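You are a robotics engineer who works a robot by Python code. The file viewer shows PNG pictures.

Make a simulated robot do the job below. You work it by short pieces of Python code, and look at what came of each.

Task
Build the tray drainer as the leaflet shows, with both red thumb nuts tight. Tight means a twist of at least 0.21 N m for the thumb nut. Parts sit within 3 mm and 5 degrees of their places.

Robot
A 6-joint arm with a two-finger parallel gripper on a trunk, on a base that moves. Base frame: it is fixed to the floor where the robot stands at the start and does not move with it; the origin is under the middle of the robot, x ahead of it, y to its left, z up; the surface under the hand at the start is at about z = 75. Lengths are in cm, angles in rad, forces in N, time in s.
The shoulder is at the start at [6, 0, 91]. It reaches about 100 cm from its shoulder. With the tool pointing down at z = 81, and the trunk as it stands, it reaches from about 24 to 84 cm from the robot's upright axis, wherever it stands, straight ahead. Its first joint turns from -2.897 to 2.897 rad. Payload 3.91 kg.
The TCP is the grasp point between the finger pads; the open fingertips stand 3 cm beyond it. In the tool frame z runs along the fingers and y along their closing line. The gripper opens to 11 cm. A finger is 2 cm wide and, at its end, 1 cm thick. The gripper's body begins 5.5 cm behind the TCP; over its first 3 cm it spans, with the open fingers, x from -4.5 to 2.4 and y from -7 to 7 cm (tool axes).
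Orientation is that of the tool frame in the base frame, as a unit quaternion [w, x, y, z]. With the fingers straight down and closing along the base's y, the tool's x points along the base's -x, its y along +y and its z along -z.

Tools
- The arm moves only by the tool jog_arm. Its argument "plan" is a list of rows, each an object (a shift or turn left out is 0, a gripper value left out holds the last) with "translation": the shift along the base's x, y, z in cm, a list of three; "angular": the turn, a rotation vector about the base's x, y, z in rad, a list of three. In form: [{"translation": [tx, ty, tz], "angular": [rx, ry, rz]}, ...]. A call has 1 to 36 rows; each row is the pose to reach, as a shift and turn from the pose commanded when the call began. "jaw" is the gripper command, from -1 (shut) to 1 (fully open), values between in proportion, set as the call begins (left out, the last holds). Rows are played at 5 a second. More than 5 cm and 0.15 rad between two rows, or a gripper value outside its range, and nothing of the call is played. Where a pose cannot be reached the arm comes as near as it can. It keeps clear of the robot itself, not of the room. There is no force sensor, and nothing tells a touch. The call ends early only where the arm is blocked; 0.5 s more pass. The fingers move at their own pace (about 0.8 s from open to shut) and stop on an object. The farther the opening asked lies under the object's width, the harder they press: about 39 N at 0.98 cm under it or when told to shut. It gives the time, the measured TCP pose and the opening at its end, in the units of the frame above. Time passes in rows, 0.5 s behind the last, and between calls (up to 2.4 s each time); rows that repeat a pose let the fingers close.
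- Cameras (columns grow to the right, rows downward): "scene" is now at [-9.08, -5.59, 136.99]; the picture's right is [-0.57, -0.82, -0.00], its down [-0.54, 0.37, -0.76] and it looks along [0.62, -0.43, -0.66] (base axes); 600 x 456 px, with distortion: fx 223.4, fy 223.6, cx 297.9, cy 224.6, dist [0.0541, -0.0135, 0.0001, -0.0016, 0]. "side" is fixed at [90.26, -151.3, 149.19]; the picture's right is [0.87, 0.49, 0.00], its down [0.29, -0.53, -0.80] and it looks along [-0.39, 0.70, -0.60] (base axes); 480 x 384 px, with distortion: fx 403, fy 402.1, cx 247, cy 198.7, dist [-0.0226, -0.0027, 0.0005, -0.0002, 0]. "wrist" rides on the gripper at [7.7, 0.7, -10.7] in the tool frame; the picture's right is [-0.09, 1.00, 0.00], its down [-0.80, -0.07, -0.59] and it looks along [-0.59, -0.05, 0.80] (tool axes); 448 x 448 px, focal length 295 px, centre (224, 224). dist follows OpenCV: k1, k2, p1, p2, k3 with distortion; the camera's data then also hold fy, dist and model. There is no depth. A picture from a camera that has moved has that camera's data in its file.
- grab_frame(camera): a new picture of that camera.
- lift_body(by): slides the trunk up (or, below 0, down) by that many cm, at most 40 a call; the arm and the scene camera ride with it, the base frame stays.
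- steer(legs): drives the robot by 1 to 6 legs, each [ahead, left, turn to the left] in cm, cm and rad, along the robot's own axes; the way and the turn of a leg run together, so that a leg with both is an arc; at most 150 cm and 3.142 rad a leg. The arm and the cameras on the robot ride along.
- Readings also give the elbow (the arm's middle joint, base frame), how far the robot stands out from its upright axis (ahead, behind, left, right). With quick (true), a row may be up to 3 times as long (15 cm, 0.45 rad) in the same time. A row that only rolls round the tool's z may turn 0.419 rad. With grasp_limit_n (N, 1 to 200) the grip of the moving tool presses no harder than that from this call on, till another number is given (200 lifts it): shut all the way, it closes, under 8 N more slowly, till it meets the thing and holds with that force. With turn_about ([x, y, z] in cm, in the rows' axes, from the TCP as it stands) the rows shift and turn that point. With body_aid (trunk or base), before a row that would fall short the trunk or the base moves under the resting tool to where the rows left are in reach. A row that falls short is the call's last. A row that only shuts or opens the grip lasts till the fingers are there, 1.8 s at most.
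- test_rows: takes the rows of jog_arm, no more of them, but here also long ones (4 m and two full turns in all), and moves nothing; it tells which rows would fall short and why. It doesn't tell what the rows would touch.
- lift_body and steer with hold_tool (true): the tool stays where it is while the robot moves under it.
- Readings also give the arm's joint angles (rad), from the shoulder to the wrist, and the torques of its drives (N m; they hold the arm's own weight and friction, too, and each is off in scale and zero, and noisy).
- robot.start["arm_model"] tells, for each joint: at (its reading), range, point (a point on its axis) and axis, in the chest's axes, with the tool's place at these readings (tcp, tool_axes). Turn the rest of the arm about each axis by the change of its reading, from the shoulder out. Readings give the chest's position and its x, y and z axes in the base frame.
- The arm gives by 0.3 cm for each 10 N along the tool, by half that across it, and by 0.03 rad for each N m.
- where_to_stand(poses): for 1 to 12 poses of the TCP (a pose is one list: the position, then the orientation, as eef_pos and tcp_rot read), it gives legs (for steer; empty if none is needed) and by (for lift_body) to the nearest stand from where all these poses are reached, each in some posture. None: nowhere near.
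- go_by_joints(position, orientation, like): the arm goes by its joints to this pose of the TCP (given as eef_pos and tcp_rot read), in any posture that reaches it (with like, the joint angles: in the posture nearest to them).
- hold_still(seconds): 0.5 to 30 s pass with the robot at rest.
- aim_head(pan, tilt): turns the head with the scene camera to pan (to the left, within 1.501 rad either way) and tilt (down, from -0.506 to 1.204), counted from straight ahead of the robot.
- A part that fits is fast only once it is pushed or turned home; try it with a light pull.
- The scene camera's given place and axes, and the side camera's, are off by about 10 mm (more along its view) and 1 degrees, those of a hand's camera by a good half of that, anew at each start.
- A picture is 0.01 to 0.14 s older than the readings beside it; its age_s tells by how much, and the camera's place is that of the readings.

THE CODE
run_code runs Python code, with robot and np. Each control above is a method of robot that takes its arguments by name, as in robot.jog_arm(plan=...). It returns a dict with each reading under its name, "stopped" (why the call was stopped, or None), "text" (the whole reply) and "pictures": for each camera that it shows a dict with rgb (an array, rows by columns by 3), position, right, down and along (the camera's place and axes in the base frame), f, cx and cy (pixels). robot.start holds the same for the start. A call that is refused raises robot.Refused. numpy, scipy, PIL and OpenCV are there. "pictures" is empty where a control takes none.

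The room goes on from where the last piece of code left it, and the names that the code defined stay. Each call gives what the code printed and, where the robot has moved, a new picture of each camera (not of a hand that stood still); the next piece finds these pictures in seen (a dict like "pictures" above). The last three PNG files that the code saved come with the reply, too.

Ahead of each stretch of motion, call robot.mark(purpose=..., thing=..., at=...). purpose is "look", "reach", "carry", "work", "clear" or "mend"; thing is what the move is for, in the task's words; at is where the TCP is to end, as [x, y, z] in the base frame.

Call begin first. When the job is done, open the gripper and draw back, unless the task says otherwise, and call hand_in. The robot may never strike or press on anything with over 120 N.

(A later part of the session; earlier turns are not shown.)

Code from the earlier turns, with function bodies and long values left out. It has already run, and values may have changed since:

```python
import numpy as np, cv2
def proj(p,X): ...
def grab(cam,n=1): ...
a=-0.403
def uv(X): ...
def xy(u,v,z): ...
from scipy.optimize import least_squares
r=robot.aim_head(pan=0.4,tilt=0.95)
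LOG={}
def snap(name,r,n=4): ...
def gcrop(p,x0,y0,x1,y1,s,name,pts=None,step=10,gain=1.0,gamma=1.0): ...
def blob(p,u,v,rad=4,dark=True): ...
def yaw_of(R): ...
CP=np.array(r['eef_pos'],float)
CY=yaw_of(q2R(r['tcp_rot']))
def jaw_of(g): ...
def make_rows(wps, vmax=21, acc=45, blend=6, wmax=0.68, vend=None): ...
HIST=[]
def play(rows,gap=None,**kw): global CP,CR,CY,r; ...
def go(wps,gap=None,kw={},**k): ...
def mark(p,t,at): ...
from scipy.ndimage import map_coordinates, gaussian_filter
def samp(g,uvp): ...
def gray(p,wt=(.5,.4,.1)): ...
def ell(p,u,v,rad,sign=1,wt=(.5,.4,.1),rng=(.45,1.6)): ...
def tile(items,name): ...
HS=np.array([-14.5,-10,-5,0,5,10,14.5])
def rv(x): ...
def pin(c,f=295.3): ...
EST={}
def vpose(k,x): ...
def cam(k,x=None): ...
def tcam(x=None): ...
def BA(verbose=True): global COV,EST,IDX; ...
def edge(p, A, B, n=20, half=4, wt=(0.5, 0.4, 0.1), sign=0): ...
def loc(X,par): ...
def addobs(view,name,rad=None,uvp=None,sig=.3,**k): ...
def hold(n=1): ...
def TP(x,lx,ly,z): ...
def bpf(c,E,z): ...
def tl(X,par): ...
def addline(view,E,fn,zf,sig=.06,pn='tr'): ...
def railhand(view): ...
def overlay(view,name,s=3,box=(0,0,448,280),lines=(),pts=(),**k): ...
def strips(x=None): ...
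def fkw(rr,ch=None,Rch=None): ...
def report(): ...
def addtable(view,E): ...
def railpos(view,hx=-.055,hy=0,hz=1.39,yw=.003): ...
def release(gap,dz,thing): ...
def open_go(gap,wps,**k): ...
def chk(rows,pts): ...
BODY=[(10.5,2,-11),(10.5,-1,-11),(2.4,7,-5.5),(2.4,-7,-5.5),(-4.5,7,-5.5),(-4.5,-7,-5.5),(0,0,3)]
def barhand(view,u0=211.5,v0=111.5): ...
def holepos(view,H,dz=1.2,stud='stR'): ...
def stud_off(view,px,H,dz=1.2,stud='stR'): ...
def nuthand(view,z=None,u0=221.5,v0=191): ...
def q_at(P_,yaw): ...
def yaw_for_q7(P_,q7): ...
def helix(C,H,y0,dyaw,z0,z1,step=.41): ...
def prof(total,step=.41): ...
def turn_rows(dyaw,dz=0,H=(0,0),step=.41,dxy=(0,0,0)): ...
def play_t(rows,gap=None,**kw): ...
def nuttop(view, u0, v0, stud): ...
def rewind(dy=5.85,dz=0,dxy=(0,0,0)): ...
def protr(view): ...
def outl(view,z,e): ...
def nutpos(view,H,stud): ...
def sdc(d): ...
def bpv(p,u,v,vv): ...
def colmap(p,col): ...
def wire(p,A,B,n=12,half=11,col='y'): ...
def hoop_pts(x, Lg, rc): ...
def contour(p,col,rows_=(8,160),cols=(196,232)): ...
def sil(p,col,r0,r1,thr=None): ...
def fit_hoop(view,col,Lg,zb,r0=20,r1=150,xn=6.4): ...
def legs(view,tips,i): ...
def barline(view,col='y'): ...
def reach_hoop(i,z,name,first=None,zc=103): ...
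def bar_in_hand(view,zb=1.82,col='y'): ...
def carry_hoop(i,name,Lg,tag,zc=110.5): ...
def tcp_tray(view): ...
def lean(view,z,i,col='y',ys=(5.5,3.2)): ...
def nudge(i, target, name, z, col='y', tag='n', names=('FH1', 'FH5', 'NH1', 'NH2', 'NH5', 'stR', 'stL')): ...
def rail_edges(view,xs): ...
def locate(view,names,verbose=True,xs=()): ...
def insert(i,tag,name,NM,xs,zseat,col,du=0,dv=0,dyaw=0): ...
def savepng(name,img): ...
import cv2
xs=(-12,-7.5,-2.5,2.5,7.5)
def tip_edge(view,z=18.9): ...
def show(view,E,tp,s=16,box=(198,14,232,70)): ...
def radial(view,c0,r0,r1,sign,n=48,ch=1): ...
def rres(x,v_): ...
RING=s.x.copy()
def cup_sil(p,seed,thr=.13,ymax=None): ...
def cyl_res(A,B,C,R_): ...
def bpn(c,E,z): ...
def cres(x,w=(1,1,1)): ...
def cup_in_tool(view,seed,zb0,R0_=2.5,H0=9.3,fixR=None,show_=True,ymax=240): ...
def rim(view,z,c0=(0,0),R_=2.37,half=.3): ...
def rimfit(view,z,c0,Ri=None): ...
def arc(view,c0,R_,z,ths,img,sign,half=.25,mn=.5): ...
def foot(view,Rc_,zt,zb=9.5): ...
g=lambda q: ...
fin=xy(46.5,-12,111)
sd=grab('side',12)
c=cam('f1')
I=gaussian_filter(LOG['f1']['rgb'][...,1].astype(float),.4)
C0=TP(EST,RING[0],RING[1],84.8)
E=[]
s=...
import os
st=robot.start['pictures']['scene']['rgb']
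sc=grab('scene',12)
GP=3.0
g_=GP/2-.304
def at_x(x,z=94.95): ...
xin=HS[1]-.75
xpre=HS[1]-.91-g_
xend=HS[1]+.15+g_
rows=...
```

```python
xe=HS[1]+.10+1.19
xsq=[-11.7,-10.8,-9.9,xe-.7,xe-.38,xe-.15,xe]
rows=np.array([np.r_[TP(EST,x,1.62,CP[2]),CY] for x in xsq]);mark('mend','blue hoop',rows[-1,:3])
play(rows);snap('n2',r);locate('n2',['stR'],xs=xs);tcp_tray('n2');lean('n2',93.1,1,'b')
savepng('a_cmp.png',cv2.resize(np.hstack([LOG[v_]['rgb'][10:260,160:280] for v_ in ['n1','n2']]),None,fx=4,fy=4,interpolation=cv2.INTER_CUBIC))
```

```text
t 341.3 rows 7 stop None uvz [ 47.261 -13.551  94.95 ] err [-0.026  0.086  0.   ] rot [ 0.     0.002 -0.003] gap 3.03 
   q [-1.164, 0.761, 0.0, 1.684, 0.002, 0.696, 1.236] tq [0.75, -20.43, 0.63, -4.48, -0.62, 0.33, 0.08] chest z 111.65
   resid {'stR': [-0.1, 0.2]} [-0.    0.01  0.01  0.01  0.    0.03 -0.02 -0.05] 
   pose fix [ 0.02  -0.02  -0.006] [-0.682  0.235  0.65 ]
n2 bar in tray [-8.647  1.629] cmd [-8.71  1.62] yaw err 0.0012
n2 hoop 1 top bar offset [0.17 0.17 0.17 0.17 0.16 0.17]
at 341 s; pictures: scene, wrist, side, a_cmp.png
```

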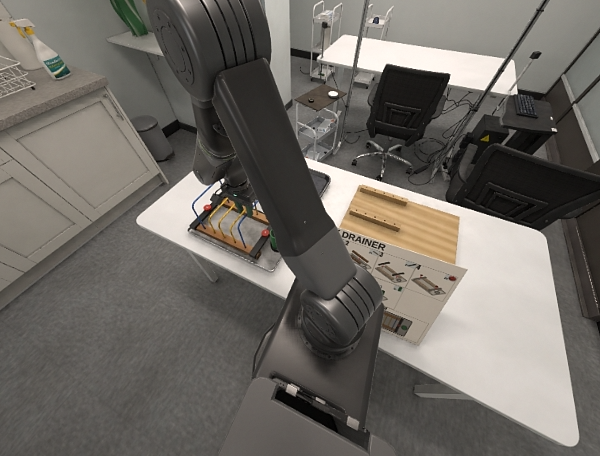

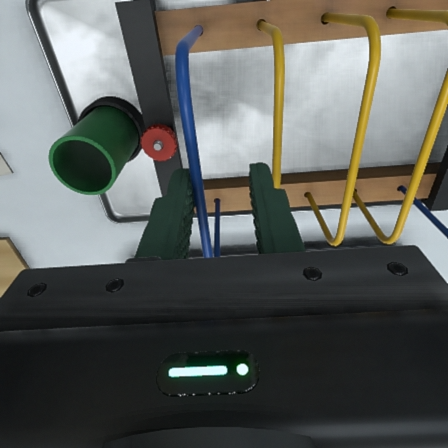

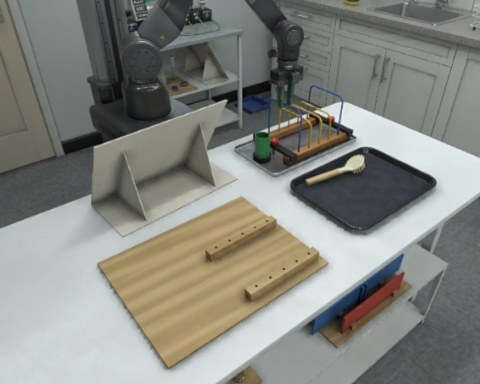

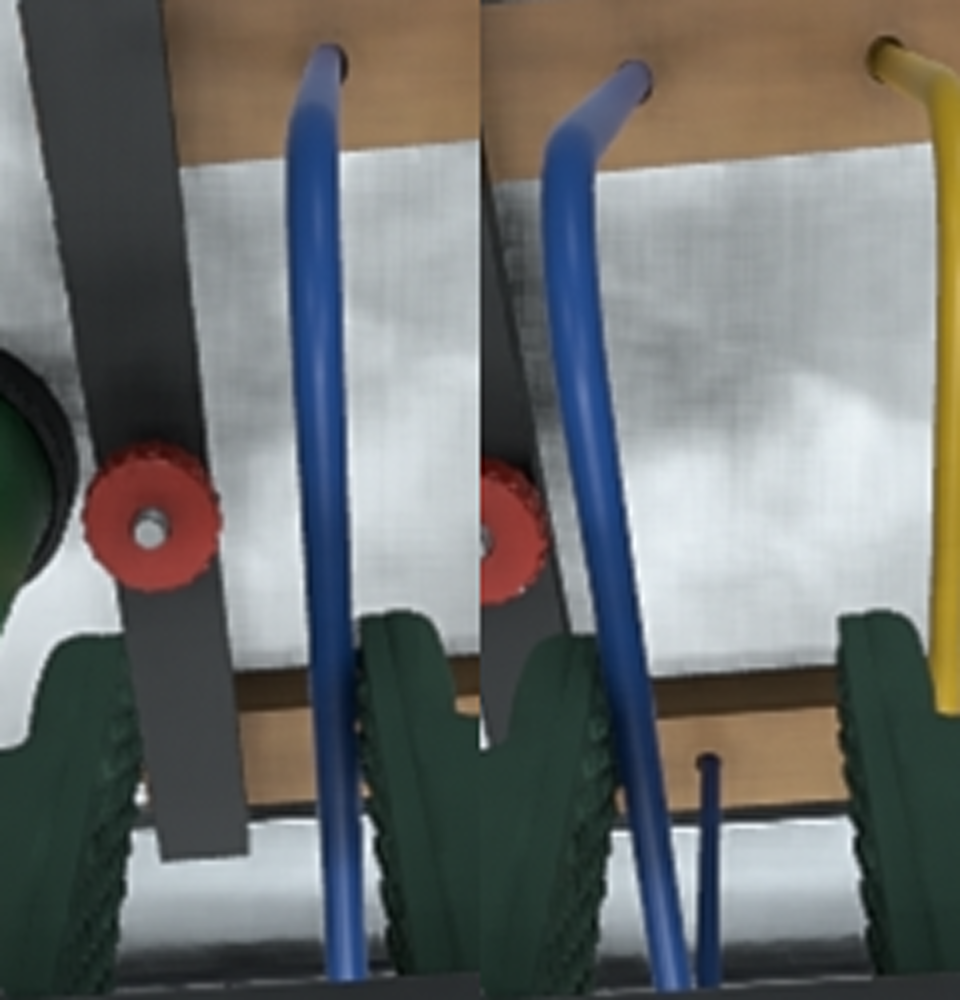

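```python
fin=xy(46.5,-12,111);mark('clear','blue hoop',fin)
play(hold(1),gap=7.5);snap('n3',r);locate('n3',['stR'],xs=xs);tcp_tray('n3');lean('n3',93.1,1,'b')
```

```text
t 342.3 rows 1 stop None uvz [ 47.234 -13.54   95.07 ] err [-0.052  0.096  0.12 ] rot [-0.002  0.002 -0.003] gap 7.48 
   q [-1.164, 0.759, 0.0, 1.682, 0.0, 0.702, 1.236] tq [0.99, -20.39, 0.58, -4.29, -0.59, 0.38, 0.07] chest z 111.65
   resid {'stR': [-0.2, 0.2]} [ 0.03  0.03  0.02 -0.01 -0.04  0.01 -0.02] 
   pose fix [ 0.055 -0.034 -0.01 ] [-0.789 -0.044  0.401]
n3 bar in tray [-8.654  1.62 ] cmd [-8.71  1.62] yaw err 0.0009
n3 hoop 1 top bar offset [0.06 0.06 0.06 0.06 0.06 0.06]
at 342 s; pictures: scene, wrist, side
```

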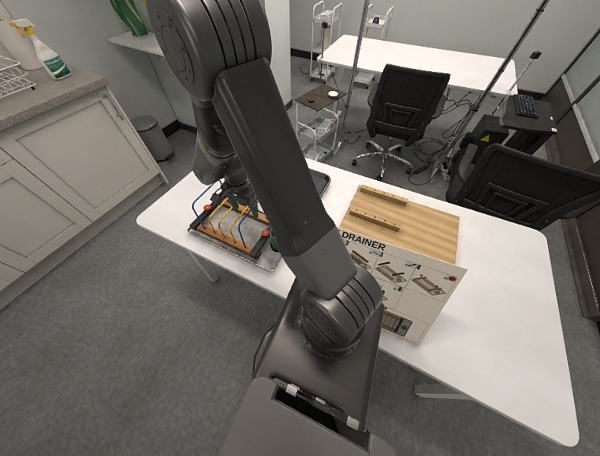

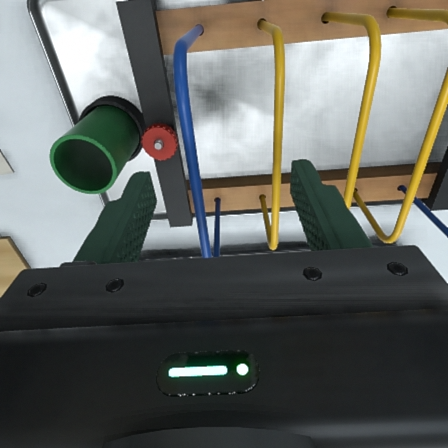

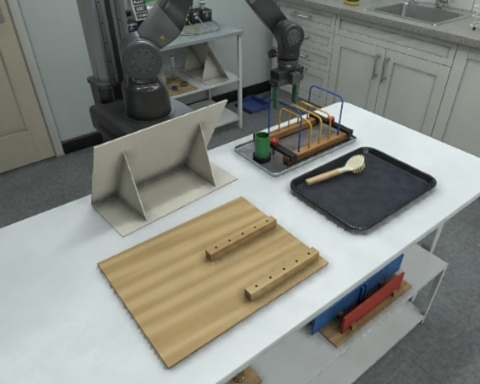

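```python
fin=np.r_[(CP+xy(-.7,.5,0))[:2],111];mark('clear','blue hoop',fin)
go([(CP+[0,0,4],CY,9),(fin,CY)],blend=1.5);snap('f2',r,8)
locate('f2',['stR','stL'],xs=(-12,-7.5,-2.5,2.5,7.5,12))
for i,z,col in [(1,93.15,'b'),(2,88.2,'y'),(3,88.2,'y'),(4,88.2,'y'),(5,93.15,'b')]:
    lean('f2',z,i,col,ys=(4.5,-2.5))
savepng('a_wrist.png',cv2.resize(LOG['f2']['rgb'][:280],None,fx=3,fy=3,interpolation=cv2.INTER_CUBIC))
sd=grab('side',12);savepng('a_side.png',cv2.resize(sd['rgb'][75:180,225:370],None,fx=8,fy=8,interpolation=cv2.INTER_CUBIC))
```

```text
t 344.2 rows 8 stop None uvz [ 46.534 -13.122 110.95 ] err [-0.053  0.015 -0.05 ] rot [-0.002  0.002 -0.003] gap 7.48 
   q [-1.182, 0.483, 0.0, 1.553, 0.0, 1.108, 1.255] tq [0.87, -16.62, 0.6, -7.0, -0.8, 0.44, 0.09] chest z 111.65
   resid {'stR': [0.1, 0.4], 'stL': [0.0, 0.3]} [ 0.03  0.    0.01  0.05 -0.04 -0.09  0.   -0.03  0.02  0.08 -0.02 -0.05] 
   pose fix [0.028 0.005 0.008] [-0.314 -0.457  2.02 ]
f2 hoop 1 top bar offset [-0.01 -0.   -0.02 -0.01 -0.   -0.02]
f2 hoop 2 top bar offset [-0.03 -0.05 -0.07 -0.06 -0.07 -0.08]
f2 hoop 3 top bar offset [0.15 0.14 0.14 0.15 0.16 0.16]
f2 hoop 4 top bar offset [-0.38 -0.38 -0.38 -0.38 -0.39 -0.36]
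f2 hoop 5 top bar offset [0.19 0.19 0.2  0.19 0.2  0.2 ]
at 344 s; pictures: scene, wrist, side, a_wrist.png, a_side.png
```

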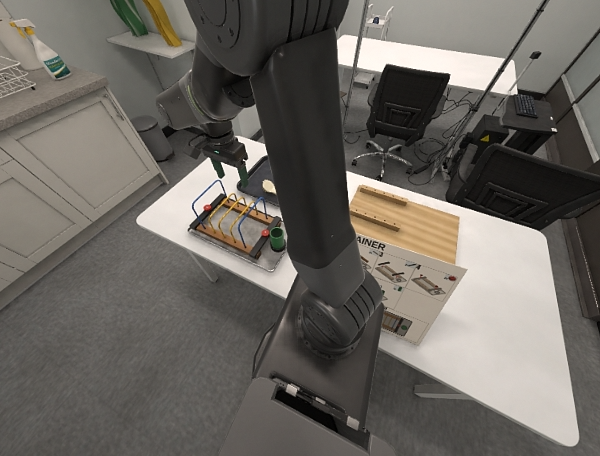

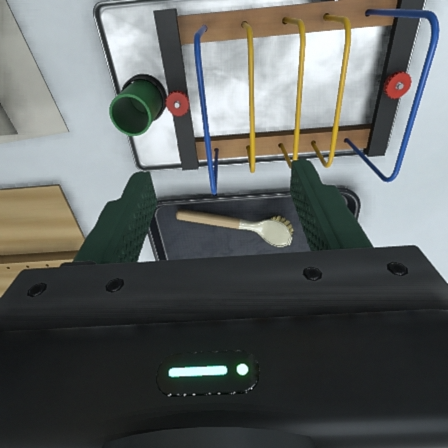

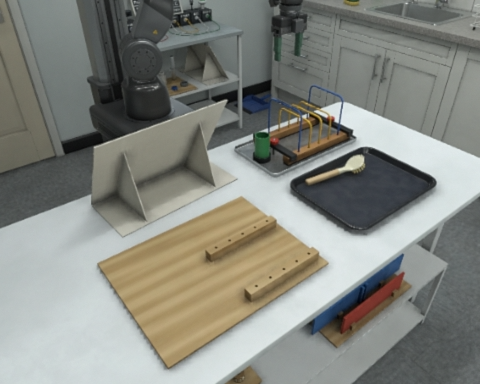

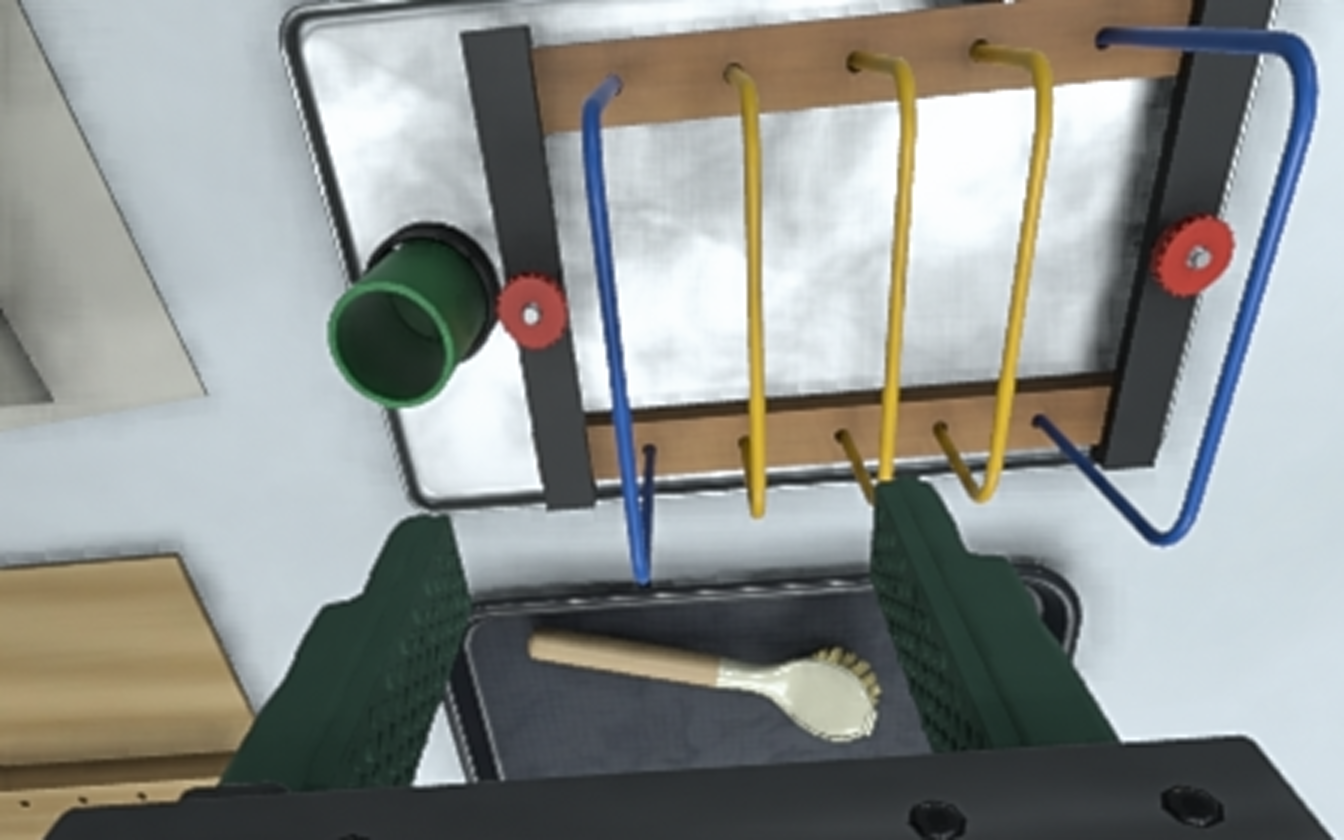

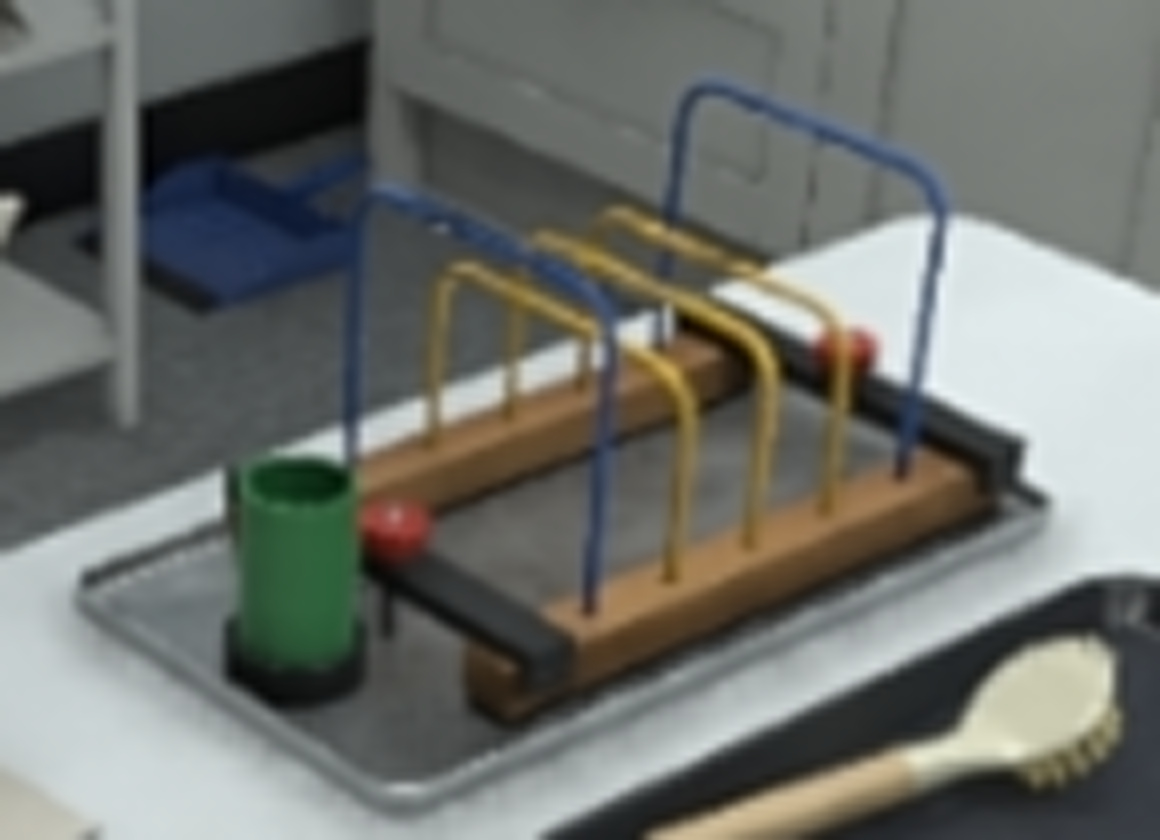

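```python
r=robot.hold_still(seconds=5);snap('f3',r,8)
locate('f3',['stR','stL'],xs=(-12,-7.5,-2.5,2.5,7.5,12))
for i,z,col in [(1,93.15,'b'),(2,88.2,'y'),(3,88.2,'y'),(4,88.2,'y'),(5,93.15,'b')]:
    lean('f3',z,i,col,ys=(4.5,-2.5))
D=np.abs(LOG['f3']['rgb'].astype(int)-LOG['f2']['rgb']).max(2)[:260];print('changed px',(D>25).sum(),D.max())
```

```text
resid {'stR': [0.6, 0.3], 'stL': [-0.2, 0.3]} [ 0.03  0.06  0.02  0.07 -0.03 -0.08 -0.01 -0.05  0.02 -0.01 -0.01 -0.05] 
   pose fix [ 0.047  0.027 -0.045] [-0.189 -0.47   2.431]
f3 hoop 1 top bar offset [-0.08 -0.07 -0.09 -0.07 -0.08 -0.08]
f3 hoop 2 top bar offset [-0.08 -0.11 -0.11 -0.11 -0.13 -0.13]
f3 hoop 3 top bar offset [0.11 0.11 0.11 0.12 0.12 0.13]
f3 hoop 4 top bar offset [-0.4  -0.4  -0.4  -0.4  -0.4  -0.37]
f3 hoop 5 top bar offset [0.2  0.2  0.2  0.2  0.21 0.22]
changed px 1144 145
at 349 s; pictures: scene, wrist, side
```

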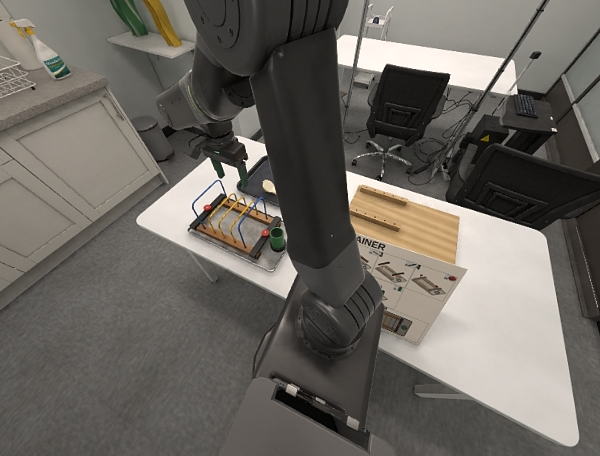

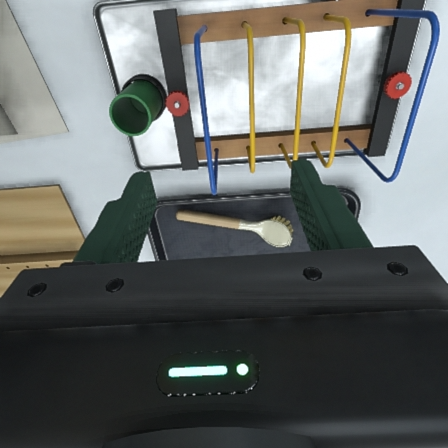

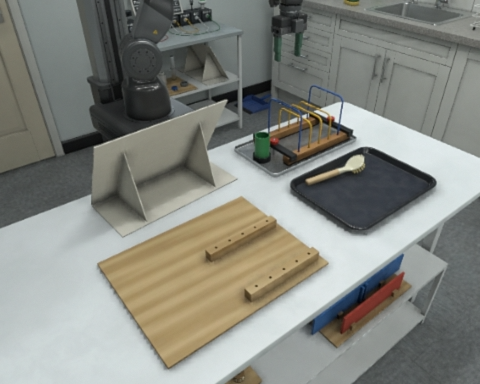

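```python
def colpos(view,x0,x1,r0,r1,col):
    cm=colmap(LOG[view],col)[r0:r1,x0:x1];w=np.clip(cm-.15,0,None);return ((w*np.arange(x0,x1)).sum(1)/w.sum(1)).mean()
for v_ in ['f2','f3']:
    I=LOG[v_]['rgb'].astype(float);red=np.clip(I[88:120,162:194,0]-I[88:120,162:194,1]-30,0,None)
    print(v_,'blue1',round(colpos(v_,192,214,50,130,'b'),2),'yellow2',round(colpos(v_,243,260,50,125,'y'),2),'yellow3',round(colpos(v_,292,308,50,120,'y'),2),'nut',round((red*np.arange(162,194)).sum()/red.sum(),2))
savepng('a_cmp.png',cv2.resize(np.clip(128+2*(LOG['f3']['rgb'].astype(int)-LOG['f2']['rgb']),0,255).astype(np.uint8)[:260],None,fx=3,fy=3))
```

```text
f2 blue1 201.18 yellow2 250.95 yellow3 299.52 nut 177.4
f3 blue1 201.12 yellow2 250.99 yellow3 299.66 nut 177.33
at 349 s; pictures: a_cmp.png
```

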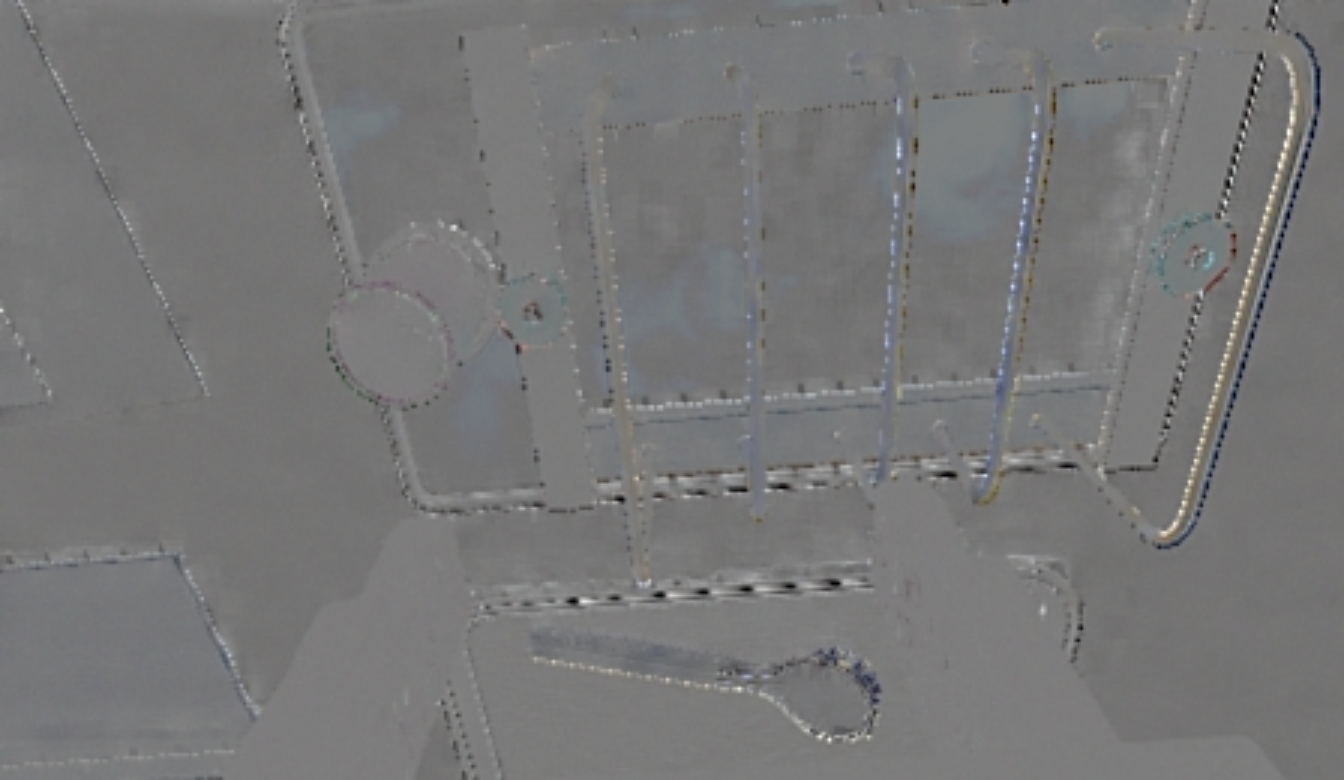

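Request:
hand_in()

```text
Handed in.
```

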